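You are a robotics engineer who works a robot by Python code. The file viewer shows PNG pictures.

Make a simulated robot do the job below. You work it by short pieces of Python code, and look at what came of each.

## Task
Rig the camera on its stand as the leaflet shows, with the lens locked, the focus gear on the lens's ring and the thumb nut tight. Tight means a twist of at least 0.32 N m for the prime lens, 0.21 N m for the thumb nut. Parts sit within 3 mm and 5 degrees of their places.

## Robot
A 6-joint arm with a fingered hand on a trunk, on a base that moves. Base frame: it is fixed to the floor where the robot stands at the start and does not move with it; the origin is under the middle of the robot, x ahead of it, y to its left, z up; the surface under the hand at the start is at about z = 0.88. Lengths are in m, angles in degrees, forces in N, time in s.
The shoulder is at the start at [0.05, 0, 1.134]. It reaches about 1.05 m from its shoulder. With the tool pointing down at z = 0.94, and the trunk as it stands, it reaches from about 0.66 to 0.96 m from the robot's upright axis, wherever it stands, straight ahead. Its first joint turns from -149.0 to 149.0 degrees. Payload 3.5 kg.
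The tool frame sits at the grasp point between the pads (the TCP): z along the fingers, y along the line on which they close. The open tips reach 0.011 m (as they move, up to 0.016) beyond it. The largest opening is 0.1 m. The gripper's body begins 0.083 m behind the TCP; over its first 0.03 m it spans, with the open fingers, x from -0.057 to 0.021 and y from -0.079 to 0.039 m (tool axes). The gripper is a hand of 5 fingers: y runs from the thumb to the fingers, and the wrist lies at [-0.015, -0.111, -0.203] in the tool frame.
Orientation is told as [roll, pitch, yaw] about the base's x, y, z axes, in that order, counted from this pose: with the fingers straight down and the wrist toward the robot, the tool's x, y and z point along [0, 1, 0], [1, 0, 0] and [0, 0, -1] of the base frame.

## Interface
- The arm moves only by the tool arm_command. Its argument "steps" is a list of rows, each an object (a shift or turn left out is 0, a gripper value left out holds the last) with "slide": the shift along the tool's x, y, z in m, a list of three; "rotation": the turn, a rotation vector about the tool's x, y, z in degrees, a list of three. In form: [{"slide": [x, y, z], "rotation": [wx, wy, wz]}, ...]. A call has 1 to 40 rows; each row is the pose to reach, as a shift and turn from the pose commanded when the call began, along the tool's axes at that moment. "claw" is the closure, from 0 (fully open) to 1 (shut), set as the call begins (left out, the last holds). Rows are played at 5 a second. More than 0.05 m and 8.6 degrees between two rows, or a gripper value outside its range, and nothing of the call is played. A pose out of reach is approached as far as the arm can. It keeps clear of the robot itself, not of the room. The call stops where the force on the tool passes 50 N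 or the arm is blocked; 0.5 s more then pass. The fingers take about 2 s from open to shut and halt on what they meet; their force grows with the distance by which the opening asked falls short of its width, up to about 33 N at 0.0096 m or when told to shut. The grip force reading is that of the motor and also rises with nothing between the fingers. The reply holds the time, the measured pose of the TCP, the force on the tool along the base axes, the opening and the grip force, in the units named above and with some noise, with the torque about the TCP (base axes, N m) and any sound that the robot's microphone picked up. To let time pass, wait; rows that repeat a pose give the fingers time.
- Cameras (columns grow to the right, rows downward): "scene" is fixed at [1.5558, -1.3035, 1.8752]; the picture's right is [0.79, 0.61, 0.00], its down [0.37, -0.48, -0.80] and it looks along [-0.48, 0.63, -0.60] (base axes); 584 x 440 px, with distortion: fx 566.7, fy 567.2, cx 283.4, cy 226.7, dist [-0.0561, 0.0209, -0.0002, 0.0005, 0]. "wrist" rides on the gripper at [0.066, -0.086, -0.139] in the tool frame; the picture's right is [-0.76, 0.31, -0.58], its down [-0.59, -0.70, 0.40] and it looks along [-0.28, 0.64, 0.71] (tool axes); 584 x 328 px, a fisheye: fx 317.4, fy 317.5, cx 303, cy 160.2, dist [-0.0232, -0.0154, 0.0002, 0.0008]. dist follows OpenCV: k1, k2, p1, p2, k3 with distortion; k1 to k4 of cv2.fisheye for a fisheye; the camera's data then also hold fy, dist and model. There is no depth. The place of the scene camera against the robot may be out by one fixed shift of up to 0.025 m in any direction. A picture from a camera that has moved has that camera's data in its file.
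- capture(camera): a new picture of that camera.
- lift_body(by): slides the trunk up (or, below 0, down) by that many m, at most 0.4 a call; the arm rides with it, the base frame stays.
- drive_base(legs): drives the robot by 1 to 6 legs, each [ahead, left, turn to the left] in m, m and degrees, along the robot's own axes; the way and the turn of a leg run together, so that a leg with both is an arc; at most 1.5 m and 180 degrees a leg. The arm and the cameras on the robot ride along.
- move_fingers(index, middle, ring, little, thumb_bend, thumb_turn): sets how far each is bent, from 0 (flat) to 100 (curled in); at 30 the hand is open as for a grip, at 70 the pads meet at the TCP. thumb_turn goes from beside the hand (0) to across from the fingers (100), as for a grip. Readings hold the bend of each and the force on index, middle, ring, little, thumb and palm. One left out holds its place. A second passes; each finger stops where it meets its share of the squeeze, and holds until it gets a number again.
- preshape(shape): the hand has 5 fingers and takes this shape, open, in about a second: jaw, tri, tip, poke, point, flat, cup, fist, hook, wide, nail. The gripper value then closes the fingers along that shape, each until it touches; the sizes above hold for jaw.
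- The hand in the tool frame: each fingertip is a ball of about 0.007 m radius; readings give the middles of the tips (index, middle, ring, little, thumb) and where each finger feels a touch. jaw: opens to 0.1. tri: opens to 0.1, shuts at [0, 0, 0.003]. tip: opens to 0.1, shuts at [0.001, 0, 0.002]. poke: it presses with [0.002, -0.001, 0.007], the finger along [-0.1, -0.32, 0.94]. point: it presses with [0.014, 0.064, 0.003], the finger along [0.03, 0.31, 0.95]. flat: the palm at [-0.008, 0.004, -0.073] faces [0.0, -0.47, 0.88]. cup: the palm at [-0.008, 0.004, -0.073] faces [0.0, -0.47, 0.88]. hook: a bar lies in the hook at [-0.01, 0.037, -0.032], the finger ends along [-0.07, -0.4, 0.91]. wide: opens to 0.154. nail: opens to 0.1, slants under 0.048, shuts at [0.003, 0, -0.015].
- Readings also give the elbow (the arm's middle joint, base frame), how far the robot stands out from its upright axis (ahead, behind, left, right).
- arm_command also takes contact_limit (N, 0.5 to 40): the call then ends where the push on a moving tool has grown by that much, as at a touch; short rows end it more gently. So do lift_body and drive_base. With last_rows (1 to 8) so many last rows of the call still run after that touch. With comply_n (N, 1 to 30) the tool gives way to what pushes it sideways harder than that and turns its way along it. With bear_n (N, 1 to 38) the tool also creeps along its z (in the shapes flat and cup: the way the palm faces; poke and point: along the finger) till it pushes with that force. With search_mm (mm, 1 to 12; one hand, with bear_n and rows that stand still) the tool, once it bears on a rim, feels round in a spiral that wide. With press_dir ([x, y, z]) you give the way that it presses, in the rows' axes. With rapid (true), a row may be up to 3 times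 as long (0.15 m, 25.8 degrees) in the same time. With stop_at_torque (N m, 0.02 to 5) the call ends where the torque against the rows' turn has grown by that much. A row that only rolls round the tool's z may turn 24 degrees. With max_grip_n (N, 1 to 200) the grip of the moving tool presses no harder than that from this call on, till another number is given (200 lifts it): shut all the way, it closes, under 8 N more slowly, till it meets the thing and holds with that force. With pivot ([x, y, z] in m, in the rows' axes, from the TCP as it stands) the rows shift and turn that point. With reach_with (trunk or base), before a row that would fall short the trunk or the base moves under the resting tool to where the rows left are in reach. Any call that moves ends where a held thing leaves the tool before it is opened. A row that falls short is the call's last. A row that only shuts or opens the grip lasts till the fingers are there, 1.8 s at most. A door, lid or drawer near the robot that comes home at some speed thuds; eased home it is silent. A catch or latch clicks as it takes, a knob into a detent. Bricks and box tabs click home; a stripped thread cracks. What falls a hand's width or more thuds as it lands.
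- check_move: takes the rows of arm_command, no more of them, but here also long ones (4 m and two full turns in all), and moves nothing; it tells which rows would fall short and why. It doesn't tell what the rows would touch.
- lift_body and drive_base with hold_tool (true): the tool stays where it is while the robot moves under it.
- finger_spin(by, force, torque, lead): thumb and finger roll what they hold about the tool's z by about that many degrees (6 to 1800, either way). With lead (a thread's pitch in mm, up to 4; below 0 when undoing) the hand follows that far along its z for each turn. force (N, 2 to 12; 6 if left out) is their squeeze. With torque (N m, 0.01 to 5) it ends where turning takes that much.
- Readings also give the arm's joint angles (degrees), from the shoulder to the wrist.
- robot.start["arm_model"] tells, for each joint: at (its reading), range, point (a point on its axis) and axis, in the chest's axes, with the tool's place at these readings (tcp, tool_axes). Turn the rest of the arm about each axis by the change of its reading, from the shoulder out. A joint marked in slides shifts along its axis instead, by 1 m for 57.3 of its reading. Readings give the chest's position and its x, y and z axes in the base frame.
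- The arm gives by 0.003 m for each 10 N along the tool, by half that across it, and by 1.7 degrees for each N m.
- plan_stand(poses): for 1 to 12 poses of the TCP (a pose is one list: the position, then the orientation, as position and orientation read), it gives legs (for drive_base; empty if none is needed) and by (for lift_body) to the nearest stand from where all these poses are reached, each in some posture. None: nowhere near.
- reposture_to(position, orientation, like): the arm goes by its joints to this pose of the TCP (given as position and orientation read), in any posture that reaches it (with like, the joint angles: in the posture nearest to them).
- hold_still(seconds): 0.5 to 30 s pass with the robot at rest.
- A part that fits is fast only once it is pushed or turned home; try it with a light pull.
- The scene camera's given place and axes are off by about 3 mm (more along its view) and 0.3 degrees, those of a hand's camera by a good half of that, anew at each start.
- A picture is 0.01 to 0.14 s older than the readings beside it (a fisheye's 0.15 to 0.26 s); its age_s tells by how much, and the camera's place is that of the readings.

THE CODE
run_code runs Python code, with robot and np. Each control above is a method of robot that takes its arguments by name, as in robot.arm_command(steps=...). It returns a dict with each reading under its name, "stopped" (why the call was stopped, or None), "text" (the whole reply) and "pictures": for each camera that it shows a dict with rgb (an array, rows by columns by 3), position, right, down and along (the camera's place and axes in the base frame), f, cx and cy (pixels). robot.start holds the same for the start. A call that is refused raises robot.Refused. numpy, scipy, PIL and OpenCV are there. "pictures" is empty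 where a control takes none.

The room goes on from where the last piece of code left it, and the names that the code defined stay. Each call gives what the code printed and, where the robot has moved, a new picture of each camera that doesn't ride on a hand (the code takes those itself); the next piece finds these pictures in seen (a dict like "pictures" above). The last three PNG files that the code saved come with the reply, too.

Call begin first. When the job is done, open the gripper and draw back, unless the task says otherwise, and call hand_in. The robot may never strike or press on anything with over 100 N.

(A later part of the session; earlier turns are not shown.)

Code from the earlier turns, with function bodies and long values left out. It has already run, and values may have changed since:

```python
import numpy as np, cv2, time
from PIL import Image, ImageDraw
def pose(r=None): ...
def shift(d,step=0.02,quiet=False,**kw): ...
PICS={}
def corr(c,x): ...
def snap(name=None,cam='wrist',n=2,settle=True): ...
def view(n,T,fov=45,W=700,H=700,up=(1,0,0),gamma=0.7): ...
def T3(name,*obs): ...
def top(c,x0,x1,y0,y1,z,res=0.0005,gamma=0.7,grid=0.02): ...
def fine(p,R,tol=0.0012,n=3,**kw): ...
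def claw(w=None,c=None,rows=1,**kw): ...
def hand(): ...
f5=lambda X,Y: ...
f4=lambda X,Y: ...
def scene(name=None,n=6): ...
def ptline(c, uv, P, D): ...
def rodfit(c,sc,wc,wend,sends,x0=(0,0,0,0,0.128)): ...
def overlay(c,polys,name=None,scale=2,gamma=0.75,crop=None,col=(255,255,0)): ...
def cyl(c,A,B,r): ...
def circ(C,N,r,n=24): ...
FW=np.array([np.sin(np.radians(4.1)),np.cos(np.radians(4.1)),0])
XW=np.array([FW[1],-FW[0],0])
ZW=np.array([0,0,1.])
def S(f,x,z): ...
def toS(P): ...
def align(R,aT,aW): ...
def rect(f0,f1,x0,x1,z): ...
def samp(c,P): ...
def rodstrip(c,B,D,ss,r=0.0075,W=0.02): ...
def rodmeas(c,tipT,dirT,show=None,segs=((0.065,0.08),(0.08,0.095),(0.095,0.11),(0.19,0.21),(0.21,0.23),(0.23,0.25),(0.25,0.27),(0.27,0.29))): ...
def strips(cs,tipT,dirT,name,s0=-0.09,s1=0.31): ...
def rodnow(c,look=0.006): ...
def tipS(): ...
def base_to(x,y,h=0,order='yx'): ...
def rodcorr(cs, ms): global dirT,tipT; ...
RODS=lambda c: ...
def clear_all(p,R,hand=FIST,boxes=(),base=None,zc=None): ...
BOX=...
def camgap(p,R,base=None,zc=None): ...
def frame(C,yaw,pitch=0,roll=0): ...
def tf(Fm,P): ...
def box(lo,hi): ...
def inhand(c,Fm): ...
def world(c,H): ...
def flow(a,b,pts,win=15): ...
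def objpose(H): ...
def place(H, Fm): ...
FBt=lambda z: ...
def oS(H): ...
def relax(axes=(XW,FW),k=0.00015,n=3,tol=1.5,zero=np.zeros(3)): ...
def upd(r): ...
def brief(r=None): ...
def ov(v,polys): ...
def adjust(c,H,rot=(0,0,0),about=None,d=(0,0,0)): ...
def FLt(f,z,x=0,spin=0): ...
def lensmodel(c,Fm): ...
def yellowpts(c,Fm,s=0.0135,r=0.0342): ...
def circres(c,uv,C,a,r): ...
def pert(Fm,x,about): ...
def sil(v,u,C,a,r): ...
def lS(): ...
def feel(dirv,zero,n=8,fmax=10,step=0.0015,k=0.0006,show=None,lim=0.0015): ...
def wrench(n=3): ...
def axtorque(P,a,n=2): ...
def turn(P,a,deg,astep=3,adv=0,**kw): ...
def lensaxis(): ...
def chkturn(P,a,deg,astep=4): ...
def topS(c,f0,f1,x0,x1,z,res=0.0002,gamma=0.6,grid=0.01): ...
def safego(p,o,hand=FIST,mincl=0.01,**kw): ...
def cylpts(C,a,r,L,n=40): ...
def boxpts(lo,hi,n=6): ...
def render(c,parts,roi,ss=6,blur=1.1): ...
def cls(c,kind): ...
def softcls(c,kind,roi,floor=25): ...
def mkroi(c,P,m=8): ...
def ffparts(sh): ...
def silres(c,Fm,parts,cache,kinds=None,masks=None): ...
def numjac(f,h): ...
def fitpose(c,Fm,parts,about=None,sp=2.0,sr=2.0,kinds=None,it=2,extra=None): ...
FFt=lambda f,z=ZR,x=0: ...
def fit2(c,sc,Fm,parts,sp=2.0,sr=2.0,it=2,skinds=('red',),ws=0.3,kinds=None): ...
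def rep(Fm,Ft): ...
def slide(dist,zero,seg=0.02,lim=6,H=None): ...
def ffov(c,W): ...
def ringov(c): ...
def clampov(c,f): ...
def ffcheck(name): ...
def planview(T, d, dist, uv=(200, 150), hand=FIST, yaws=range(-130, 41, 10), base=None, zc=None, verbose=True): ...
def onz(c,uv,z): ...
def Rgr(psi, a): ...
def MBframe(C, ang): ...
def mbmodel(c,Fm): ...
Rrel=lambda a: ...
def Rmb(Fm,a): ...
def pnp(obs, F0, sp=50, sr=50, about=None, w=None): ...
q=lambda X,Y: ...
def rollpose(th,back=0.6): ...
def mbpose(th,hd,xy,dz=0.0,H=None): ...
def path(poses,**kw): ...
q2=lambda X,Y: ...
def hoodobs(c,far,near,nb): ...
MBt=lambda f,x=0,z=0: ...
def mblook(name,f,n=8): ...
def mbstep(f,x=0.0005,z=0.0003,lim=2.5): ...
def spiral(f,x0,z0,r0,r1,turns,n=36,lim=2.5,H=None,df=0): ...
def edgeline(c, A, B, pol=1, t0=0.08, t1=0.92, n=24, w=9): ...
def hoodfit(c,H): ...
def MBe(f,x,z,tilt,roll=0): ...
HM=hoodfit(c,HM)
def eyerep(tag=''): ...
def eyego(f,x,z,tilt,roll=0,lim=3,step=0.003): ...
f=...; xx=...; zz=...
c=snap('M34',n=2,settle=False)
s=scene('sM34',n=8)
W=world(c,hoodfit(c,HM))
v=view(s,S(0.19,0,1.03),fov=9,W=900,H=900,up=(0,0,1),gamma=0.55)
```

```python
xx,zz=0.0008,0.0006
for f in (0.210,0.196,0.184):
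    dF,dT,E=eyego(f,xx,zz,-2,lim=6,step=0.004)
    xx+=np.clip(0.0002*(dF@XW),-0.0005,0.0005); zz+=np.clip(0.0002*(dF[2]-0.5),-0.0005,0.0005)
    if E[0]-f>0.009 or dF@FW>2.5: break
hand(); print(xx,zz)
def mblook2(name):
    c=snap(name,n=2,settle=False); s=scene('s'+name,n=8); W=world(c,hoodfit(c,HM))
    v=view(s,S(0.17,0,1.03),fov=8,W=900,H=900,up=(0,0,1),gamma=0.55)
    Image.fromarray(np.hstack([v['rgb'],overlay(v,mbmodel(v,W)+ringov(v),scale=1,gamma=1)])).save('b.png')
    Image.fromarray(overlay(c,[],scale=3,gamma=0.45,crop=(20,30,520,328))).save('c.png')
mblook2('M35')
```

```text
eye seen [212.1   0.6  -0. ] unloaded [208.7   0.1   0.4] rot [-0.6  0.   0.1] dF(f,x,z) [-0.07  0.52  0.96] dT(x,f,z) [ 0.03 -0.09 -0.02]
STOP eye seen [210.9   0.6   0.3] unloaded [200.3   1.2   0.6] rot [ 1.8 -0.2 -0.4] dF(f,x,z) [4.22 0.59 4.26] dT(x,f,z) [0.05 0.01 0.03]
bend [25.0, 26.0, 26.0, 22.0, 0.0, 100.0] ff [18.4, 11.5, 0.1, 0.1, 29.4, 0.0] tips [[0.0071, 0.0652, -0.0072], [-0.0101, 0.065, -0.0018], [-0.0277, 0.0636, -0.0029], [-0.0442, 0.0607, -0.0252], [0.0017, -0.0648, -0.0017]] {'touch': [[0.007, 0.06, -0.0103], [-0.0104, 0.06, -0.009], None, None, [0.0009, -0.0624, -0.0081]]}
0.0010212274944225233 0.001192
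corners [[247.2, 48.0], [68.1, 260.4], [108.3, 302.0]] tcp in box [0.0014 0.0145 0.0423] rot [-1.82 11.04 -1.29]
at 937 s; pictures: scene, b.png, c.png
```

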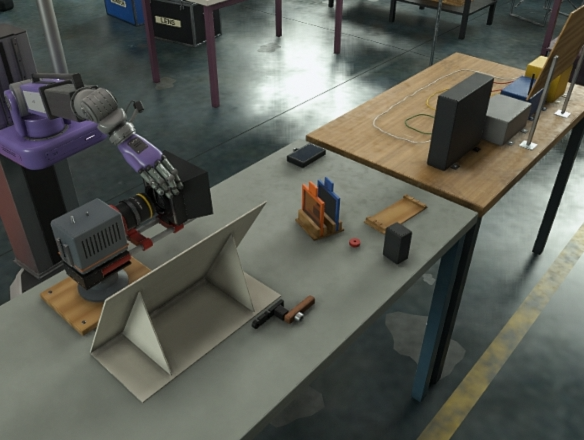

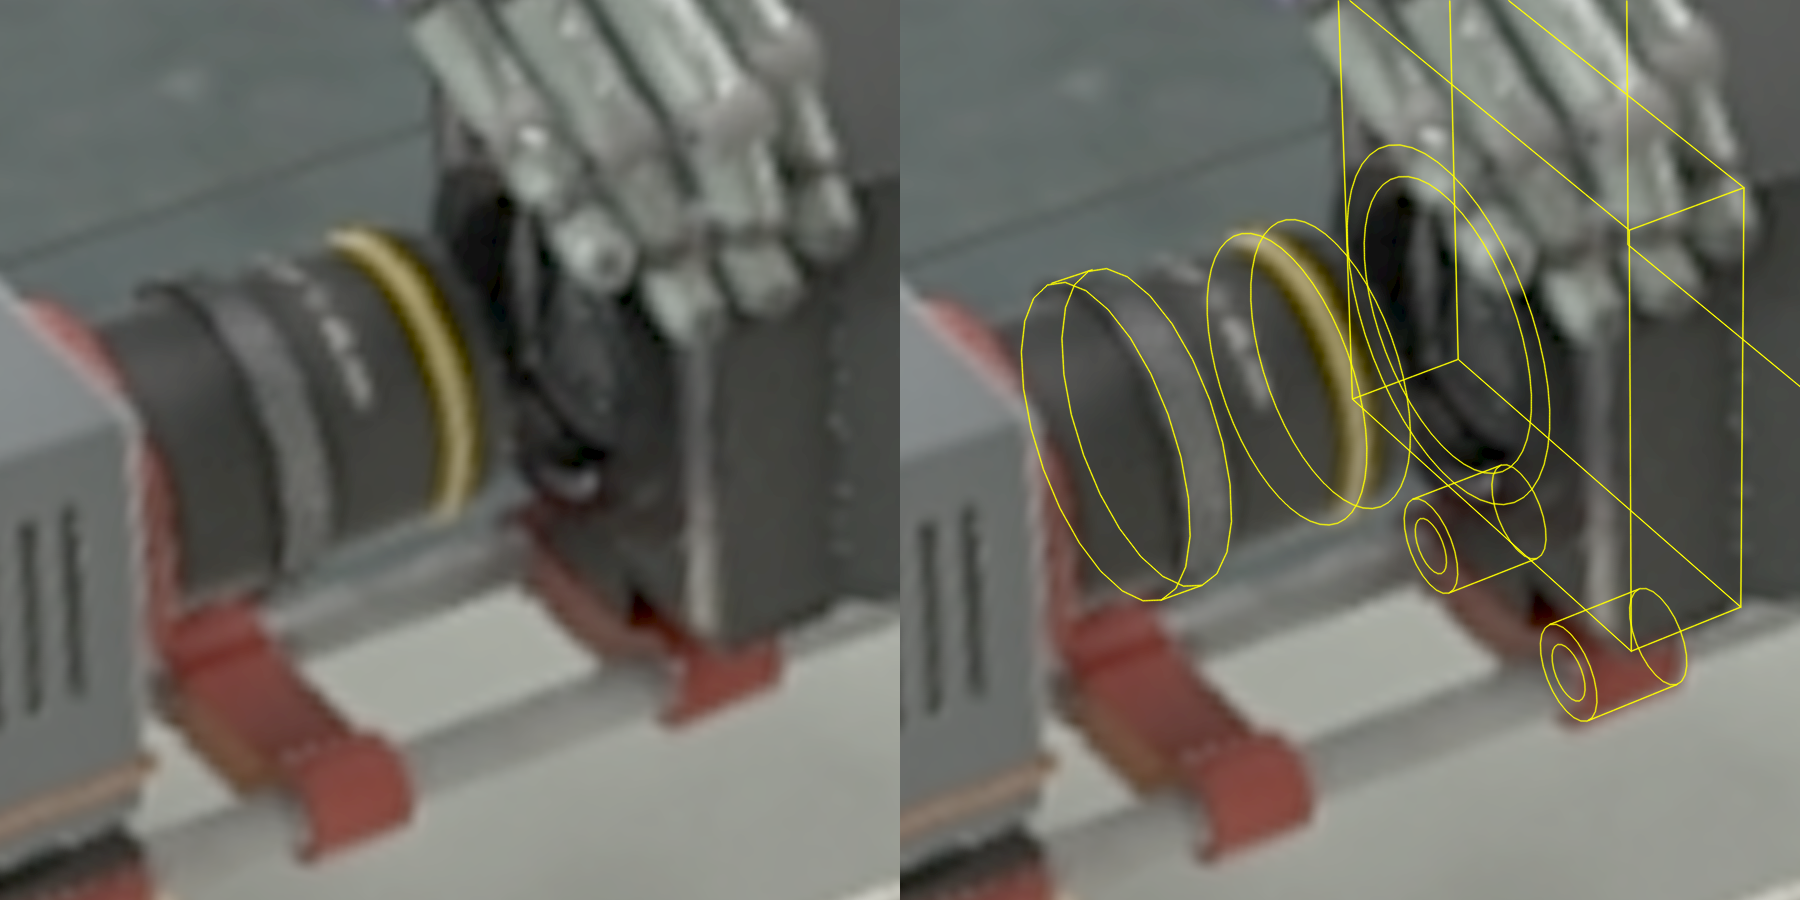

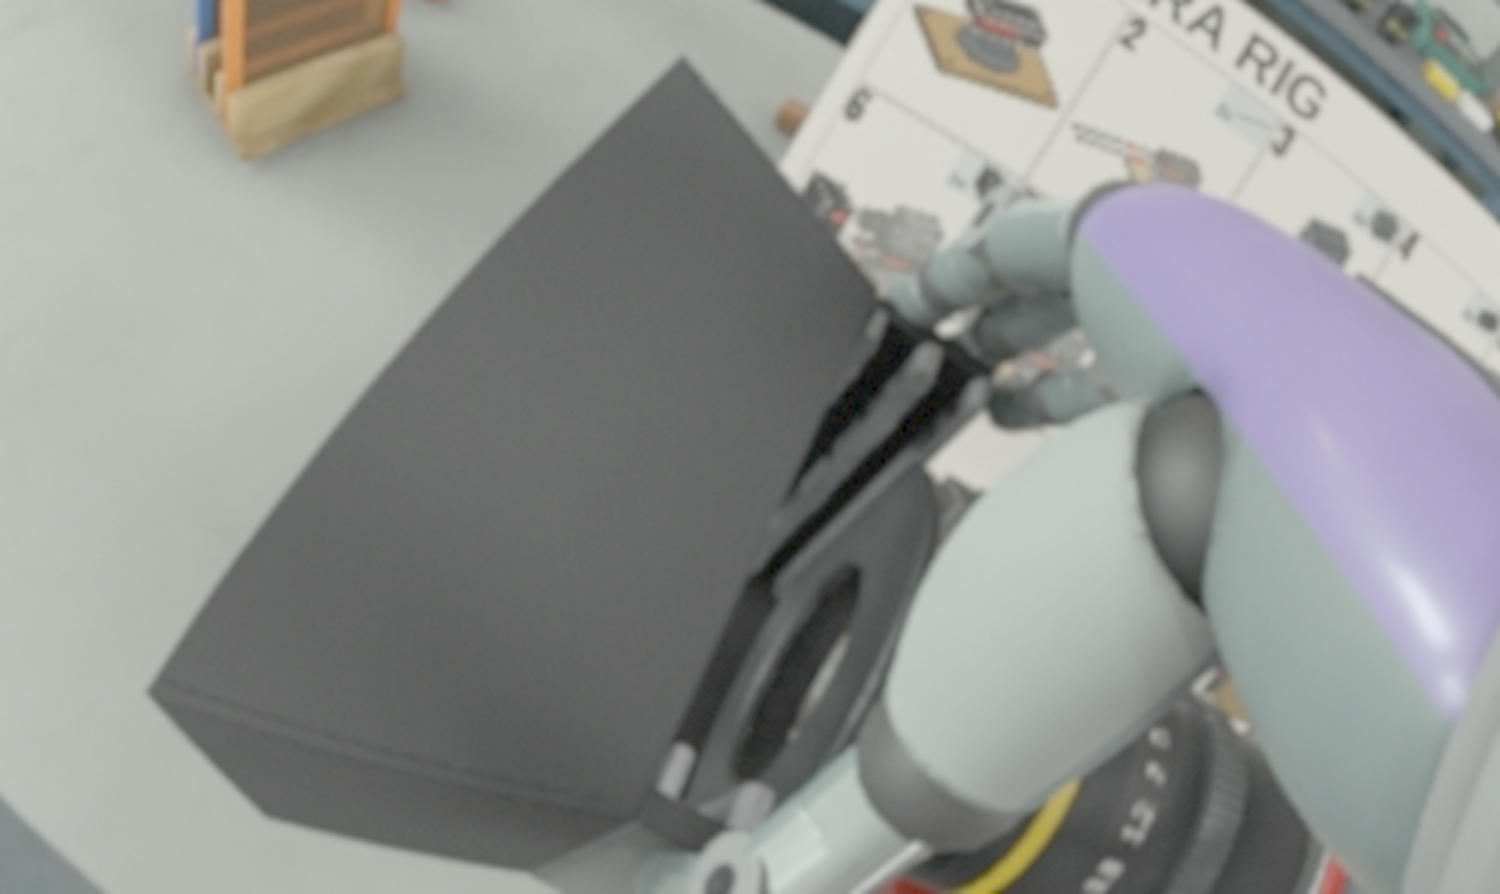

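```python
xx,zz=0.0008,0.0008
for f in (0.202,0.194,0.186,0.178):
    dF,dT,E=eyego(f,xx,zz,-4,lim=5,step=0.003)
    xx+=np.clip(0.0002*(dF@XW),-0.0005,0.0005); zz+=np.clip(0.0002*(dF[2]-0.5),-0.0005,0.0005)
    if E[0]-f>0.014 or dF@FW>2.5: break
print(xx,zz); mblook2('M36')
```

```text
eye seen [202.2   0.7   1.3] unloaded [199.7  -0.    1.8] rot [-2.5  0.   0.9] dF(f,x,z) [-0.52 -1.75  1.36] dT(x,f,z) [ 0.08  0.07 -0.13]
 eye seen [197.7   0.5   0.8] unloaded [192.6   0.7   1.5] rot [-2.   0.1 -0.4] dF(f,x,z) [ 0.32 -0.52  1.16] dT(x,f,z) [ 0.09  0.04 -0.01]
 eye seen [190.9   1.9   1. ] unloaded [187.6   2.1   1.7] rot [-2.7  0.1  0.4] dF(f,x,z) [-0.89 -1.97  0.75] dT(x,f,z) [ 0.06  0.08 -0.11]
 eye seen [182.7   1.5   0.7] unloaded [178.6   1.2   1.5] rot [-2.4 -0.1  0.3] dF(f,x,z) [ 0.12 -0.18  1.28] dT(x,f,z) [ 0.01 -0.03 -0.03]
-8.441227374287662e-05 0.0013100000000000002
corners [[244.4, 52.0], [73.4, 268.8], [116.3, 308.8]] tcp in box [0.0011 0.0163 0.0429] rot [-1.79 13.17 -0.23]
at 944 s; pictures: scene, b.png, c.png
```

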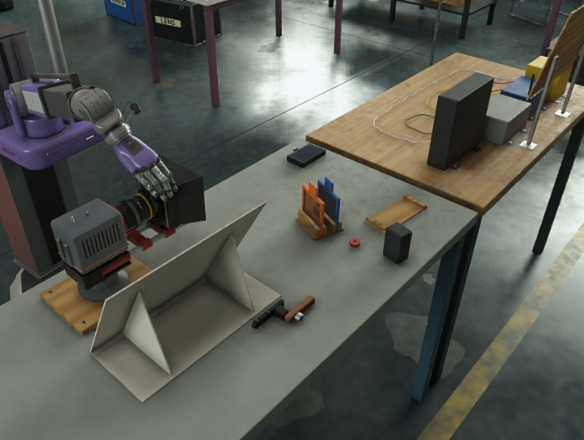

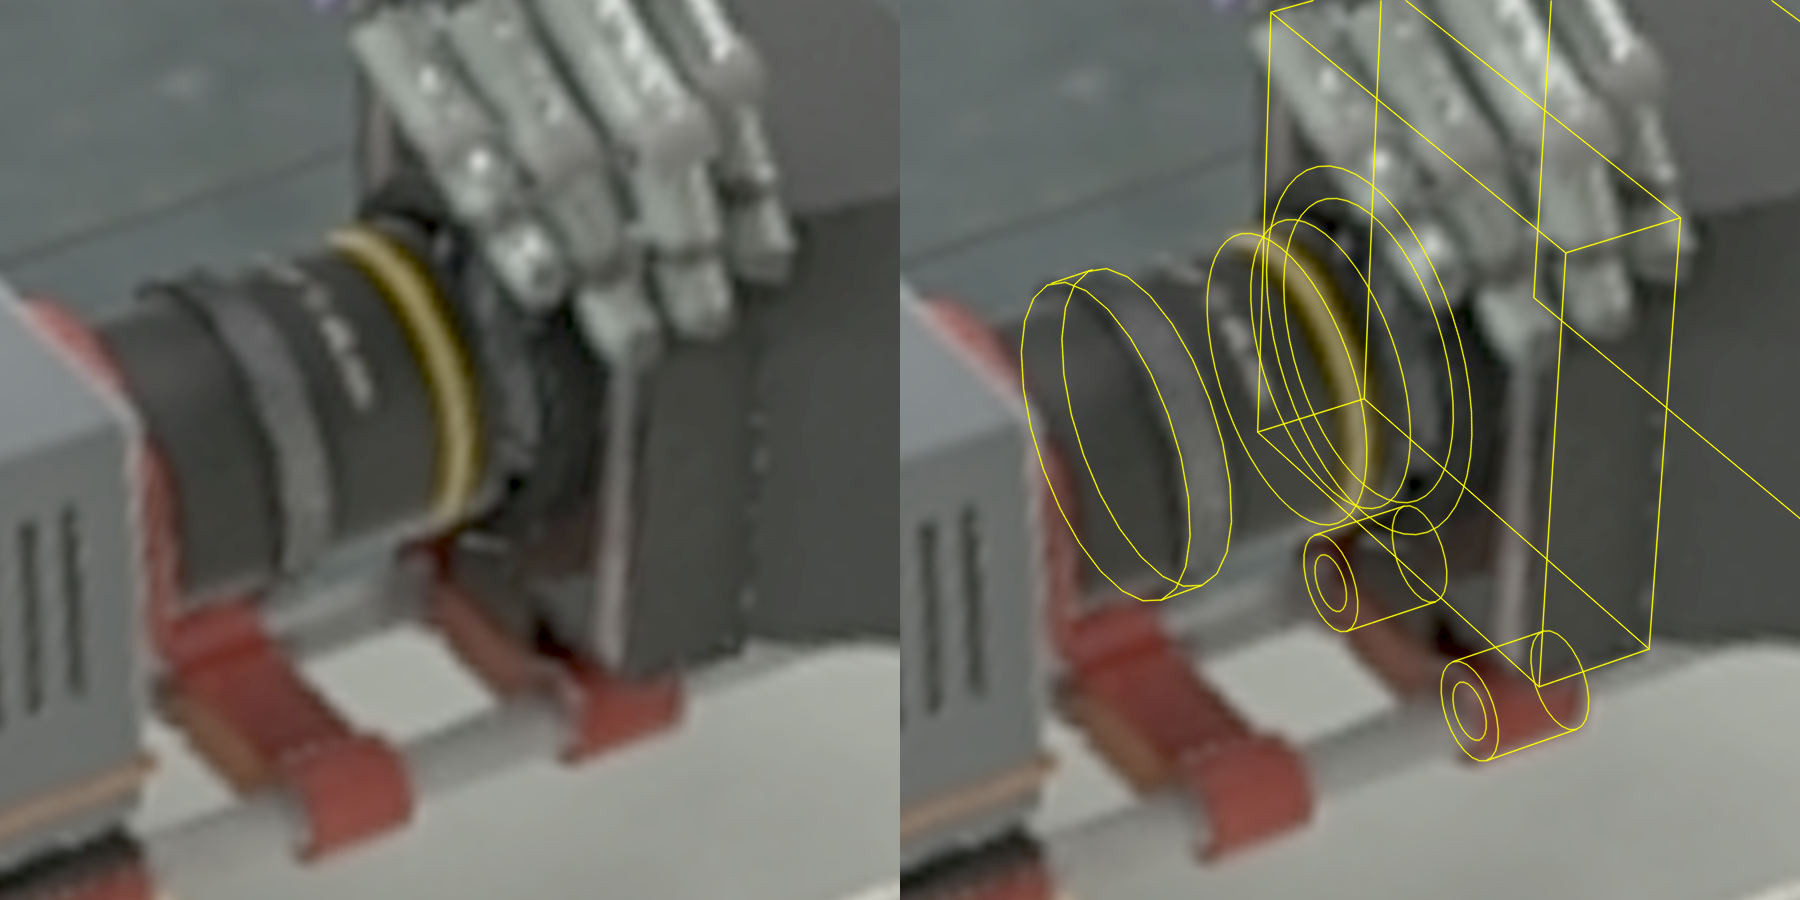

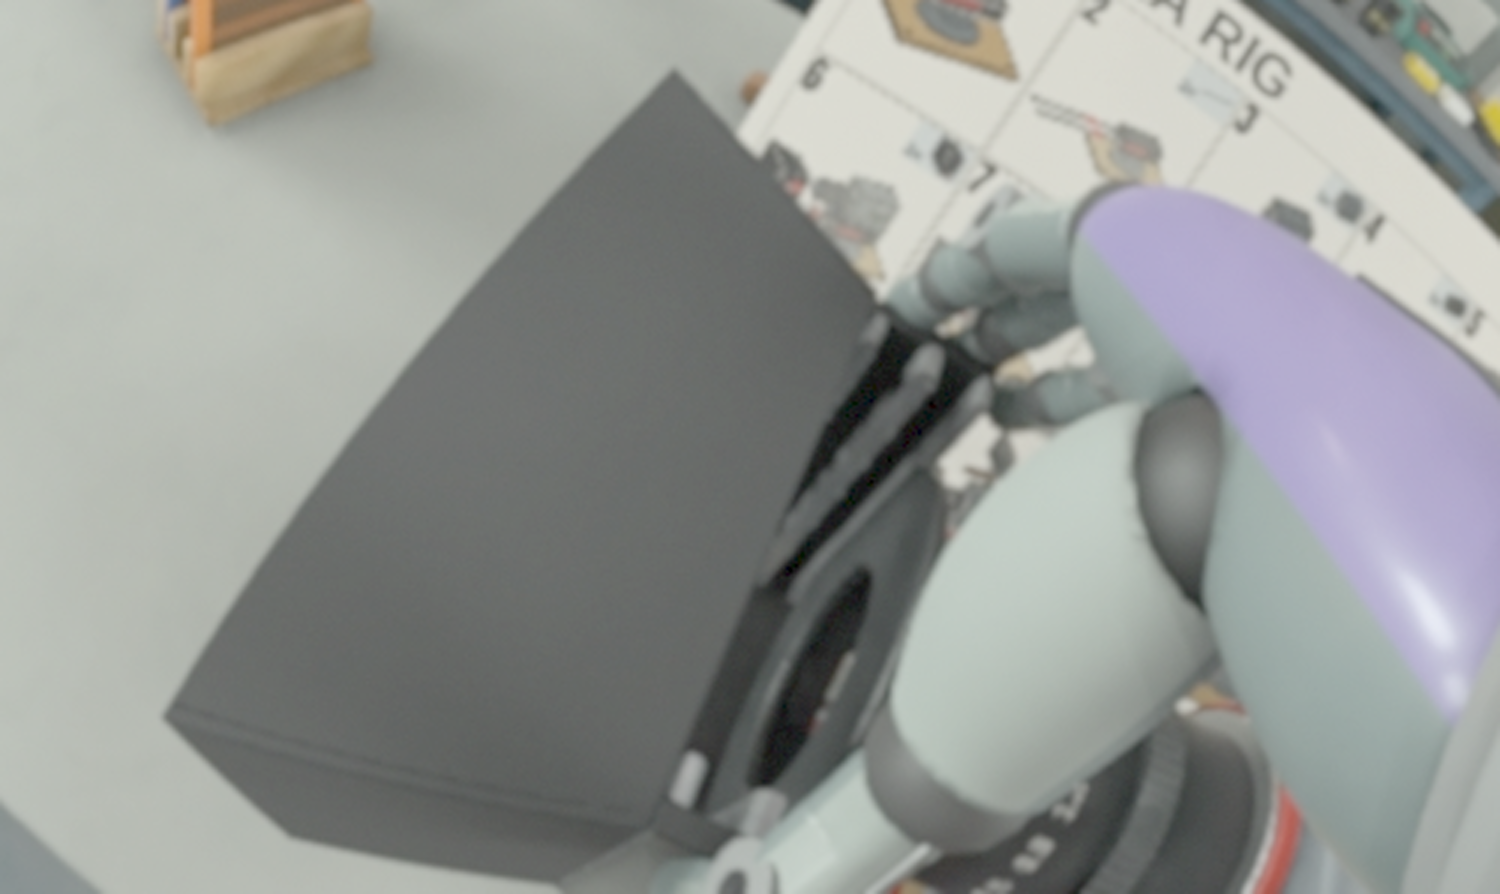

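```python
xx,zz=0.0005,0.0012
for f,t in ((0.172,-3.5),(0.167,-3.2),(0.163,-3),(0.160,-2.7)):
    dF,dT,E=eyego(f,xx,zz,t,lim=5,step=0.002)
    xx+=np.clip(0.0002*(dF@XW),-0.0005,0.0005); zz+=np.clip(0.0002*(dF[2]-0.5),-0.0005,0.0005)
    if dF@FW>2.5: break
print(xx,zz); mblook2('M37')
```

```text
eye seen [173.4   0.1   2. ] unloaded [170.5  -0.4   2.4] rot [-2.3 -0.4  0.1] dF(f,x,z) [0.02 1.42 1.28] dT(x,f,z) [ 0.01 -0.17  0.04]
 eye seen [171.3   1.4   1. ] unloaded [167.1   1.7   1.3] rot [-1.7  0.1 -0.2] dF(f,x,z) [1.68 0.42 4.72] dT(x,f,z) [-0.   -0.13  0.  ]
 eye seen [169.1   0.3   1.2] unloaded [162.6  -0.4   2.1] rot [-0.5 -0.3  0.3] dF(f,x,z) [1.36 0.85 0.17] dT(x,f,z) [ 0.1  -0.16 -0.04]
 eye seen [169.5   0.2   1.6] unloaded [162.2   0.6   2.3] rot [-0.3  0.2 -0.2] dF(f,x,z) [ 4.81 -1.82  1.09] dT(x,f,z) [ 0.03 -0.13  0.02]
0.0006757269323251217 0.001908
corners [[245.3, 50.1], [69.4, 262.7], [111.9, 305.0]] tcp in box [0.0013 0.0148 0.0427] rot [-1.85 12.37 -0.99]
at 950 s; pictures: scene, b.png, c.png
```

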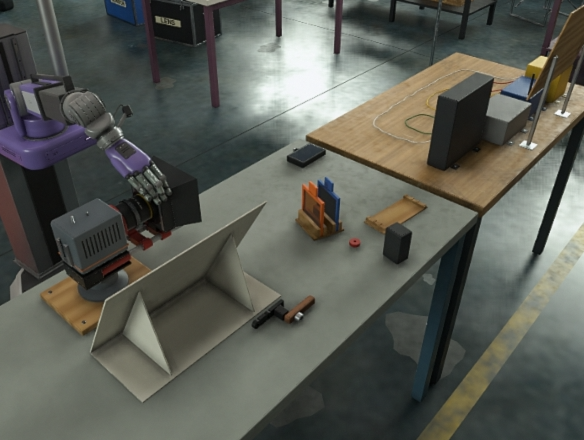

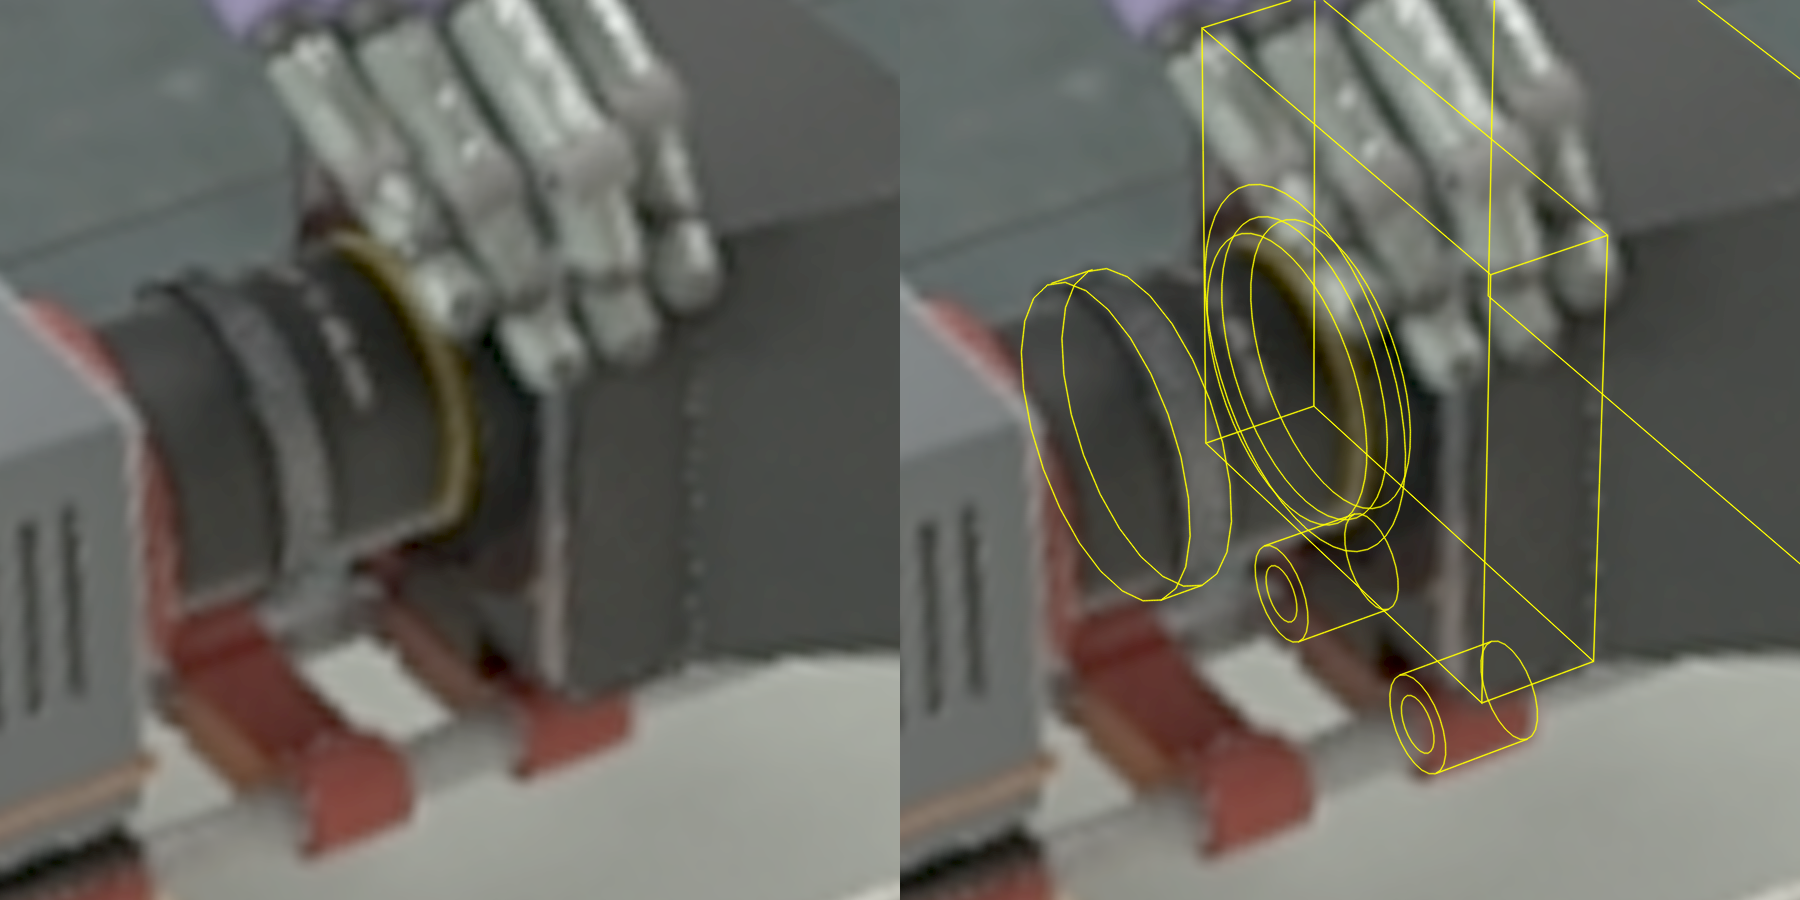

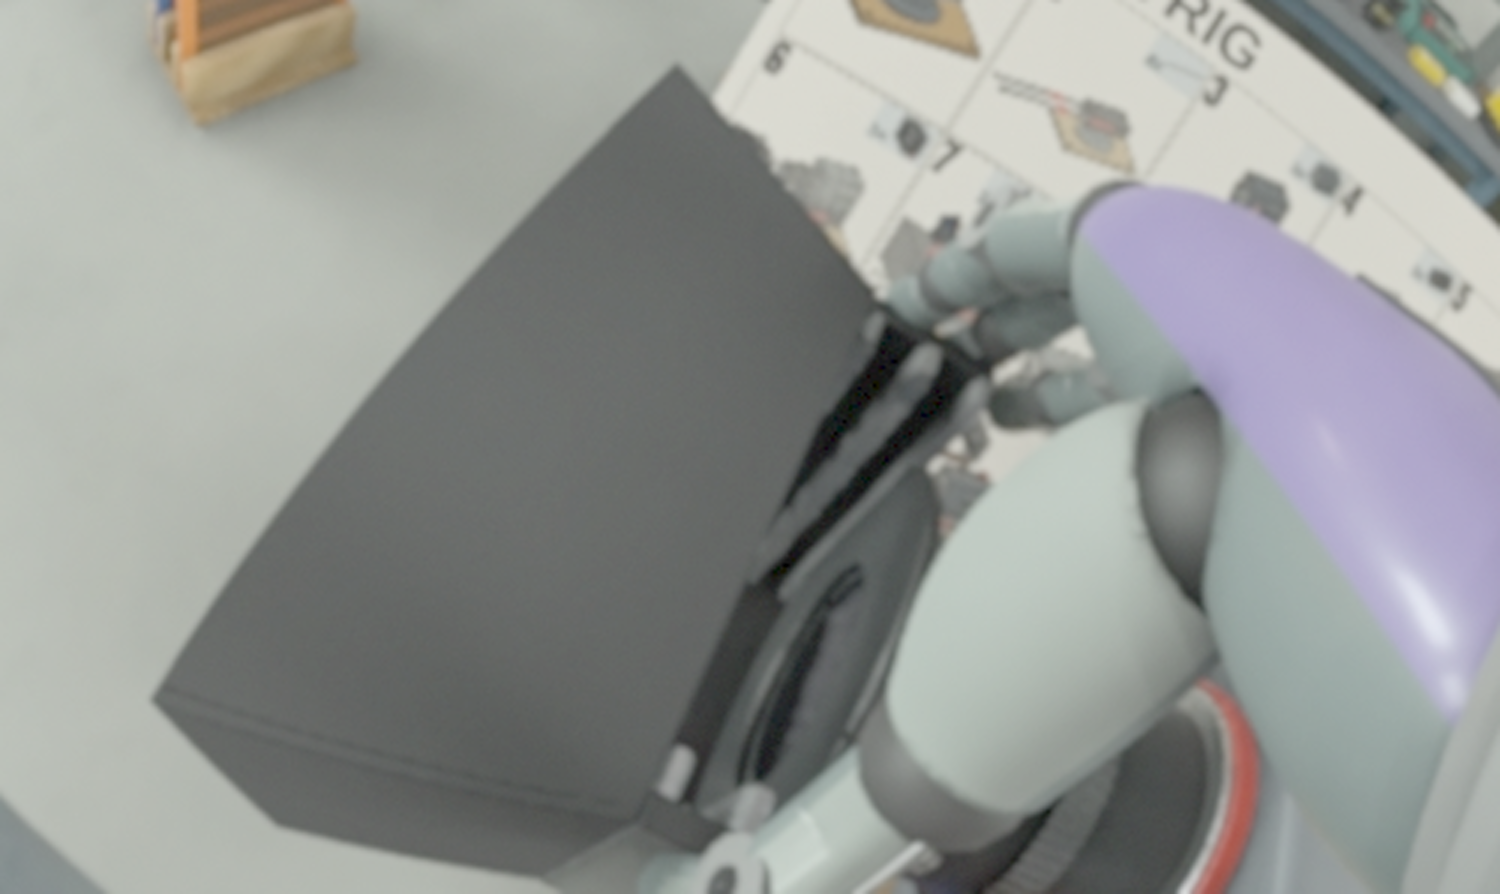

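```python
eyego(0.163,0.0005,0.0012,-2.5)
claw(c=1,rows=2,max_grip_n=5); claw(c=0.16,rows=3); hand()
p,R=pose(); shift(-R[:,2]*0.03,step=0.005,contact_limit=3); shift([0,0,0.05])
claw(c=0.16,max_grip_n=200)
c=snap('M38',n=3); s=scene('sM38',n=8)
v=view(s,S(0.17,0,1.03),fov=10,W=900,H=900,up=(0,0,1),gamma=0.55)
Image.fromarray(np.hstack([v['rgb'],overlay(v,mbmodel(v,MBt(0.167))+ringov(v)+clampov(v,0.135)+RODS(v),scale=1,gamma=1)])).save('b.png')
Image.fromarray(overlay(c,mbmodel(c,MBt(0.167)),scale=2,gamma=0.5)).save('c.png')
```

```text
eye seen [170.5  -0.4   0.7] unloaded [163.2  -0.    1.3] rot [ 0.3 -0.  -0.1] dF(f,x,z) [ 4.55 -2.51  3.44] dT(x,f,z) [ 0.01 -0.06 -0.1 ]
t 952.3 p [0.5819, -0.5785, 1.0991] o [12.4, -2.0, -3.7] F [-1.23, 4.76, 0.07] T [-0.02, -0.03, -0.06] w 0.1195 ff 6.3 
t 955.4 p [0.5815, -0.5788, 1.0994] o [12.4, -1.9, -3.6] F [-1.06, 0.8, -0.18] T [0.02, -0.02, -0.03] w 0.1281 ff 0.1 
bend [22.0, 23.0, 23.0, 17.0, 0.0, 100.0] ff [0.1, 0.0, 0.0, 0.0, 0.8, 0.1] tips [[0.0069, 0.0691, -0.0085], [-0.0111, 0.0703, -0.0045], [-0.0282, 0.0681, -0.0068], [-0.0435, 0.0645, -0.0279], [0.0012, -0.0705, -0.0039]] {'touch': [None, None, None, None, [-0.0015, -0.0623, -0.0156]]}
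t 957.0 p [0.5794, -0.5891, 1.128] o [12.4, -1.9, -3.6] F [0.0, 0.1, -0.2] T [0.0, -0.01, 0.0] w 0.1285 ff 0.1 
t 958.0 p [0.5795, -0.588, 1.1777] o [12.3, -1.8, -3.6] F [0.3, -0.3, -0.1] T [-0.01, 0.01, 0.02] w 0.1285 ff 0.0 
t 958.3 p [0.5797, -0.5881, 1.1773] o [12.4, -1.9, -3.6] F [-0.35, 0.31, 0.14] T [0.0, 0.01, -0.03] w 0.1285 ff 0.0
at 959 s; pictures: scene, b.png, c.png
```

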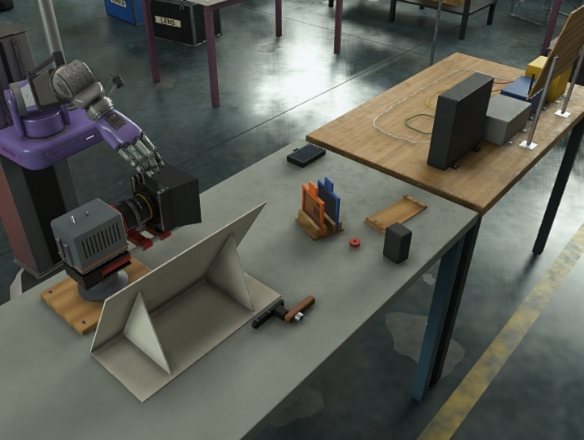

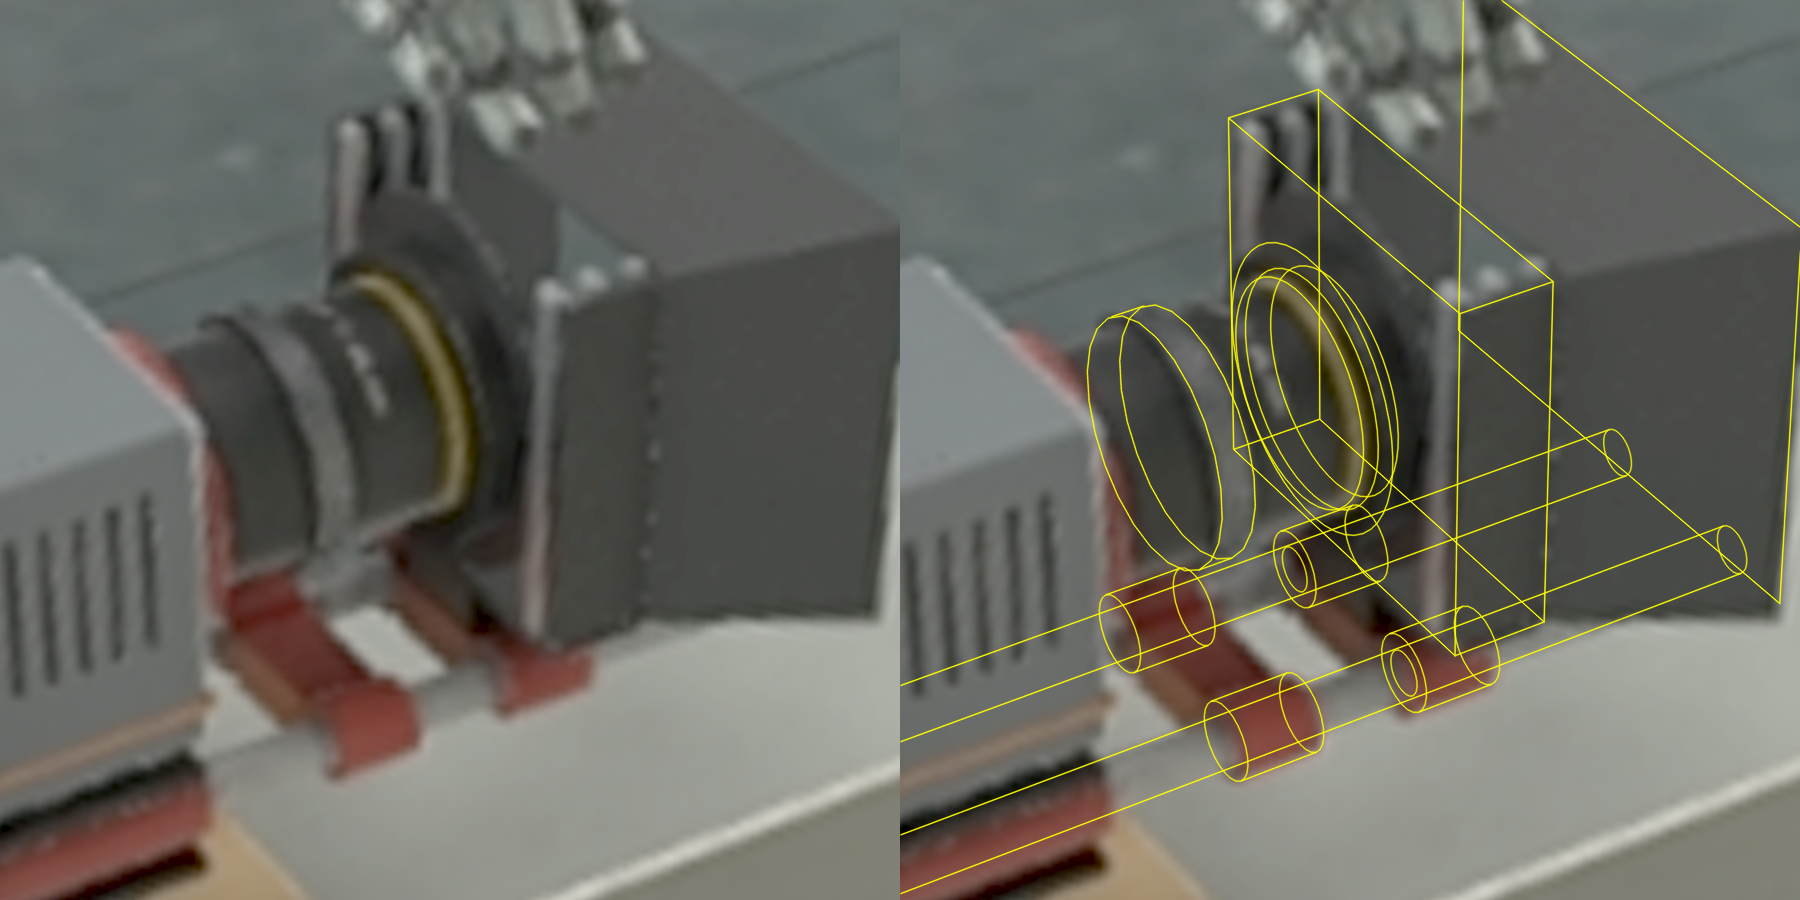

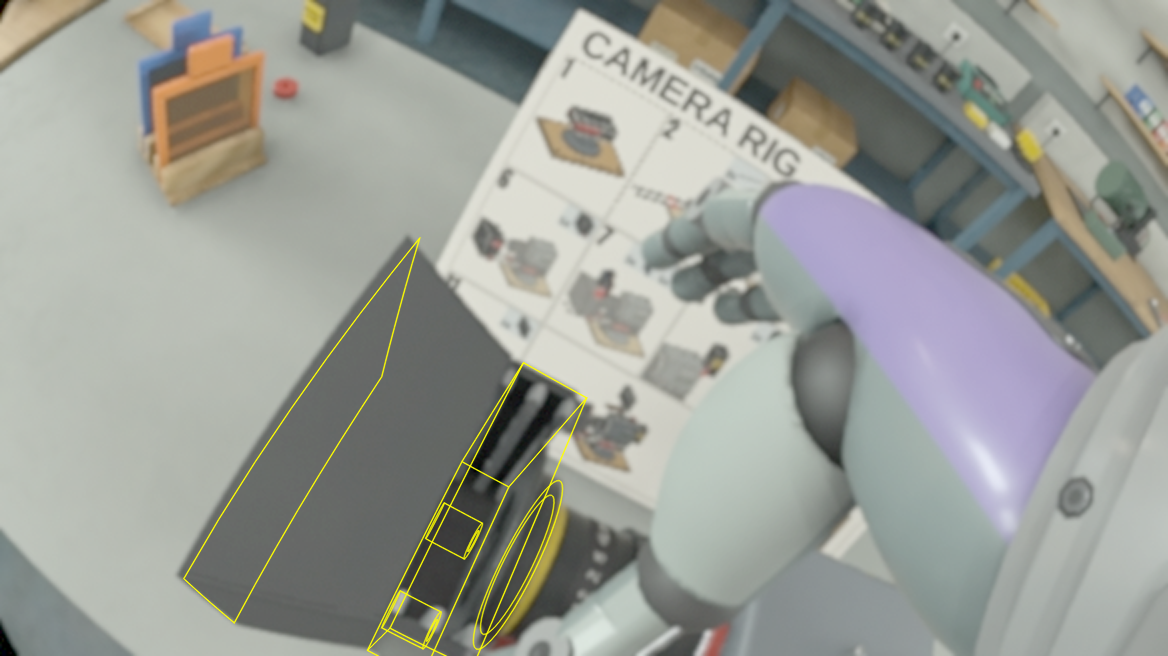

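```python
BOX['matte']=([0.49,-0.60,0.95],[0.675,-0.485,1.125])
shift([0,0,0.03]); upd(robot.preshape(shape='fist'))
r=upd(robot.lift_body(by=0.135,hold_tool=True)); print(r['chest position'])
for i,(T,d,dist) in enumerate([(S(0.184,0,1.105),(0.0,0.0,-1),0.24),(S(0.184,0,1.08),XW*0.75-ZW*0.66,0.25)]):
    v=planview(T,d,dist)
    if v is None: continue
    p,R=v; safego(p+[0,0,0.02],R,quiet=True); safego(p,R); snap(f'M{40+i}',n=4)
Image.fromarray(topS(PICS['M40'],0.10,0.30,-0.095,0.095,1.110,res=0.0002,gamma=0.45)).save('a.png')
v=view('M41',S(0.184,0,1.05),fov=50,W=900,H=900,up=(0,0,1),gamma=0.5)
Image.fromarray(np.hstack([v['rgb'],overlay(v,mbmodel(v,MBt(0.167))+ringov(v)+RODS(v),scale=1,gamma=1)])).save('b.png')
```

```text
t 959.6 p [0.5799, -0.5865, 1.2048] o [12.3, -1.9, -3.6] F [-0.9, 0.1, 0.0] T [0.0, -0.01, 0.01] w 0.1285 ff 0.1 
[-0.2644, -0.399, 1.1989]
[ 0.525 -0.61   1.18 ] [  1.  32. -58.] mincl ('rig', 0.036) [  18.4  105.3    0.    18.5   -2.7 -101.3   39.6] 102.2
t 966.9 p [0.5242, -0.6116, 1.1788] o [0.7, 32.4, -57.6] F [0.4, 0.1, -0.4] T [0.03, -0.03, 0.01] w 0.0001 ff 0.1 
[ 0.541 -0.62   1.169] [-31.  -6.  32.] mincl ('rig', 0.033) [ 20.4 102.3   0.   10.1  19.7 -54.  -65.8] 74.7
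t 972.1 p [0.5413, -0.6205, 1.1704] o [-30.7, -5.8, 32.6] F [0.0, -0.9, 0.7] T [-0.01, -0.01, 0.0] w 0.0001 ff 0.0
at 973 s; pictures: scene, a.png, b.png
```

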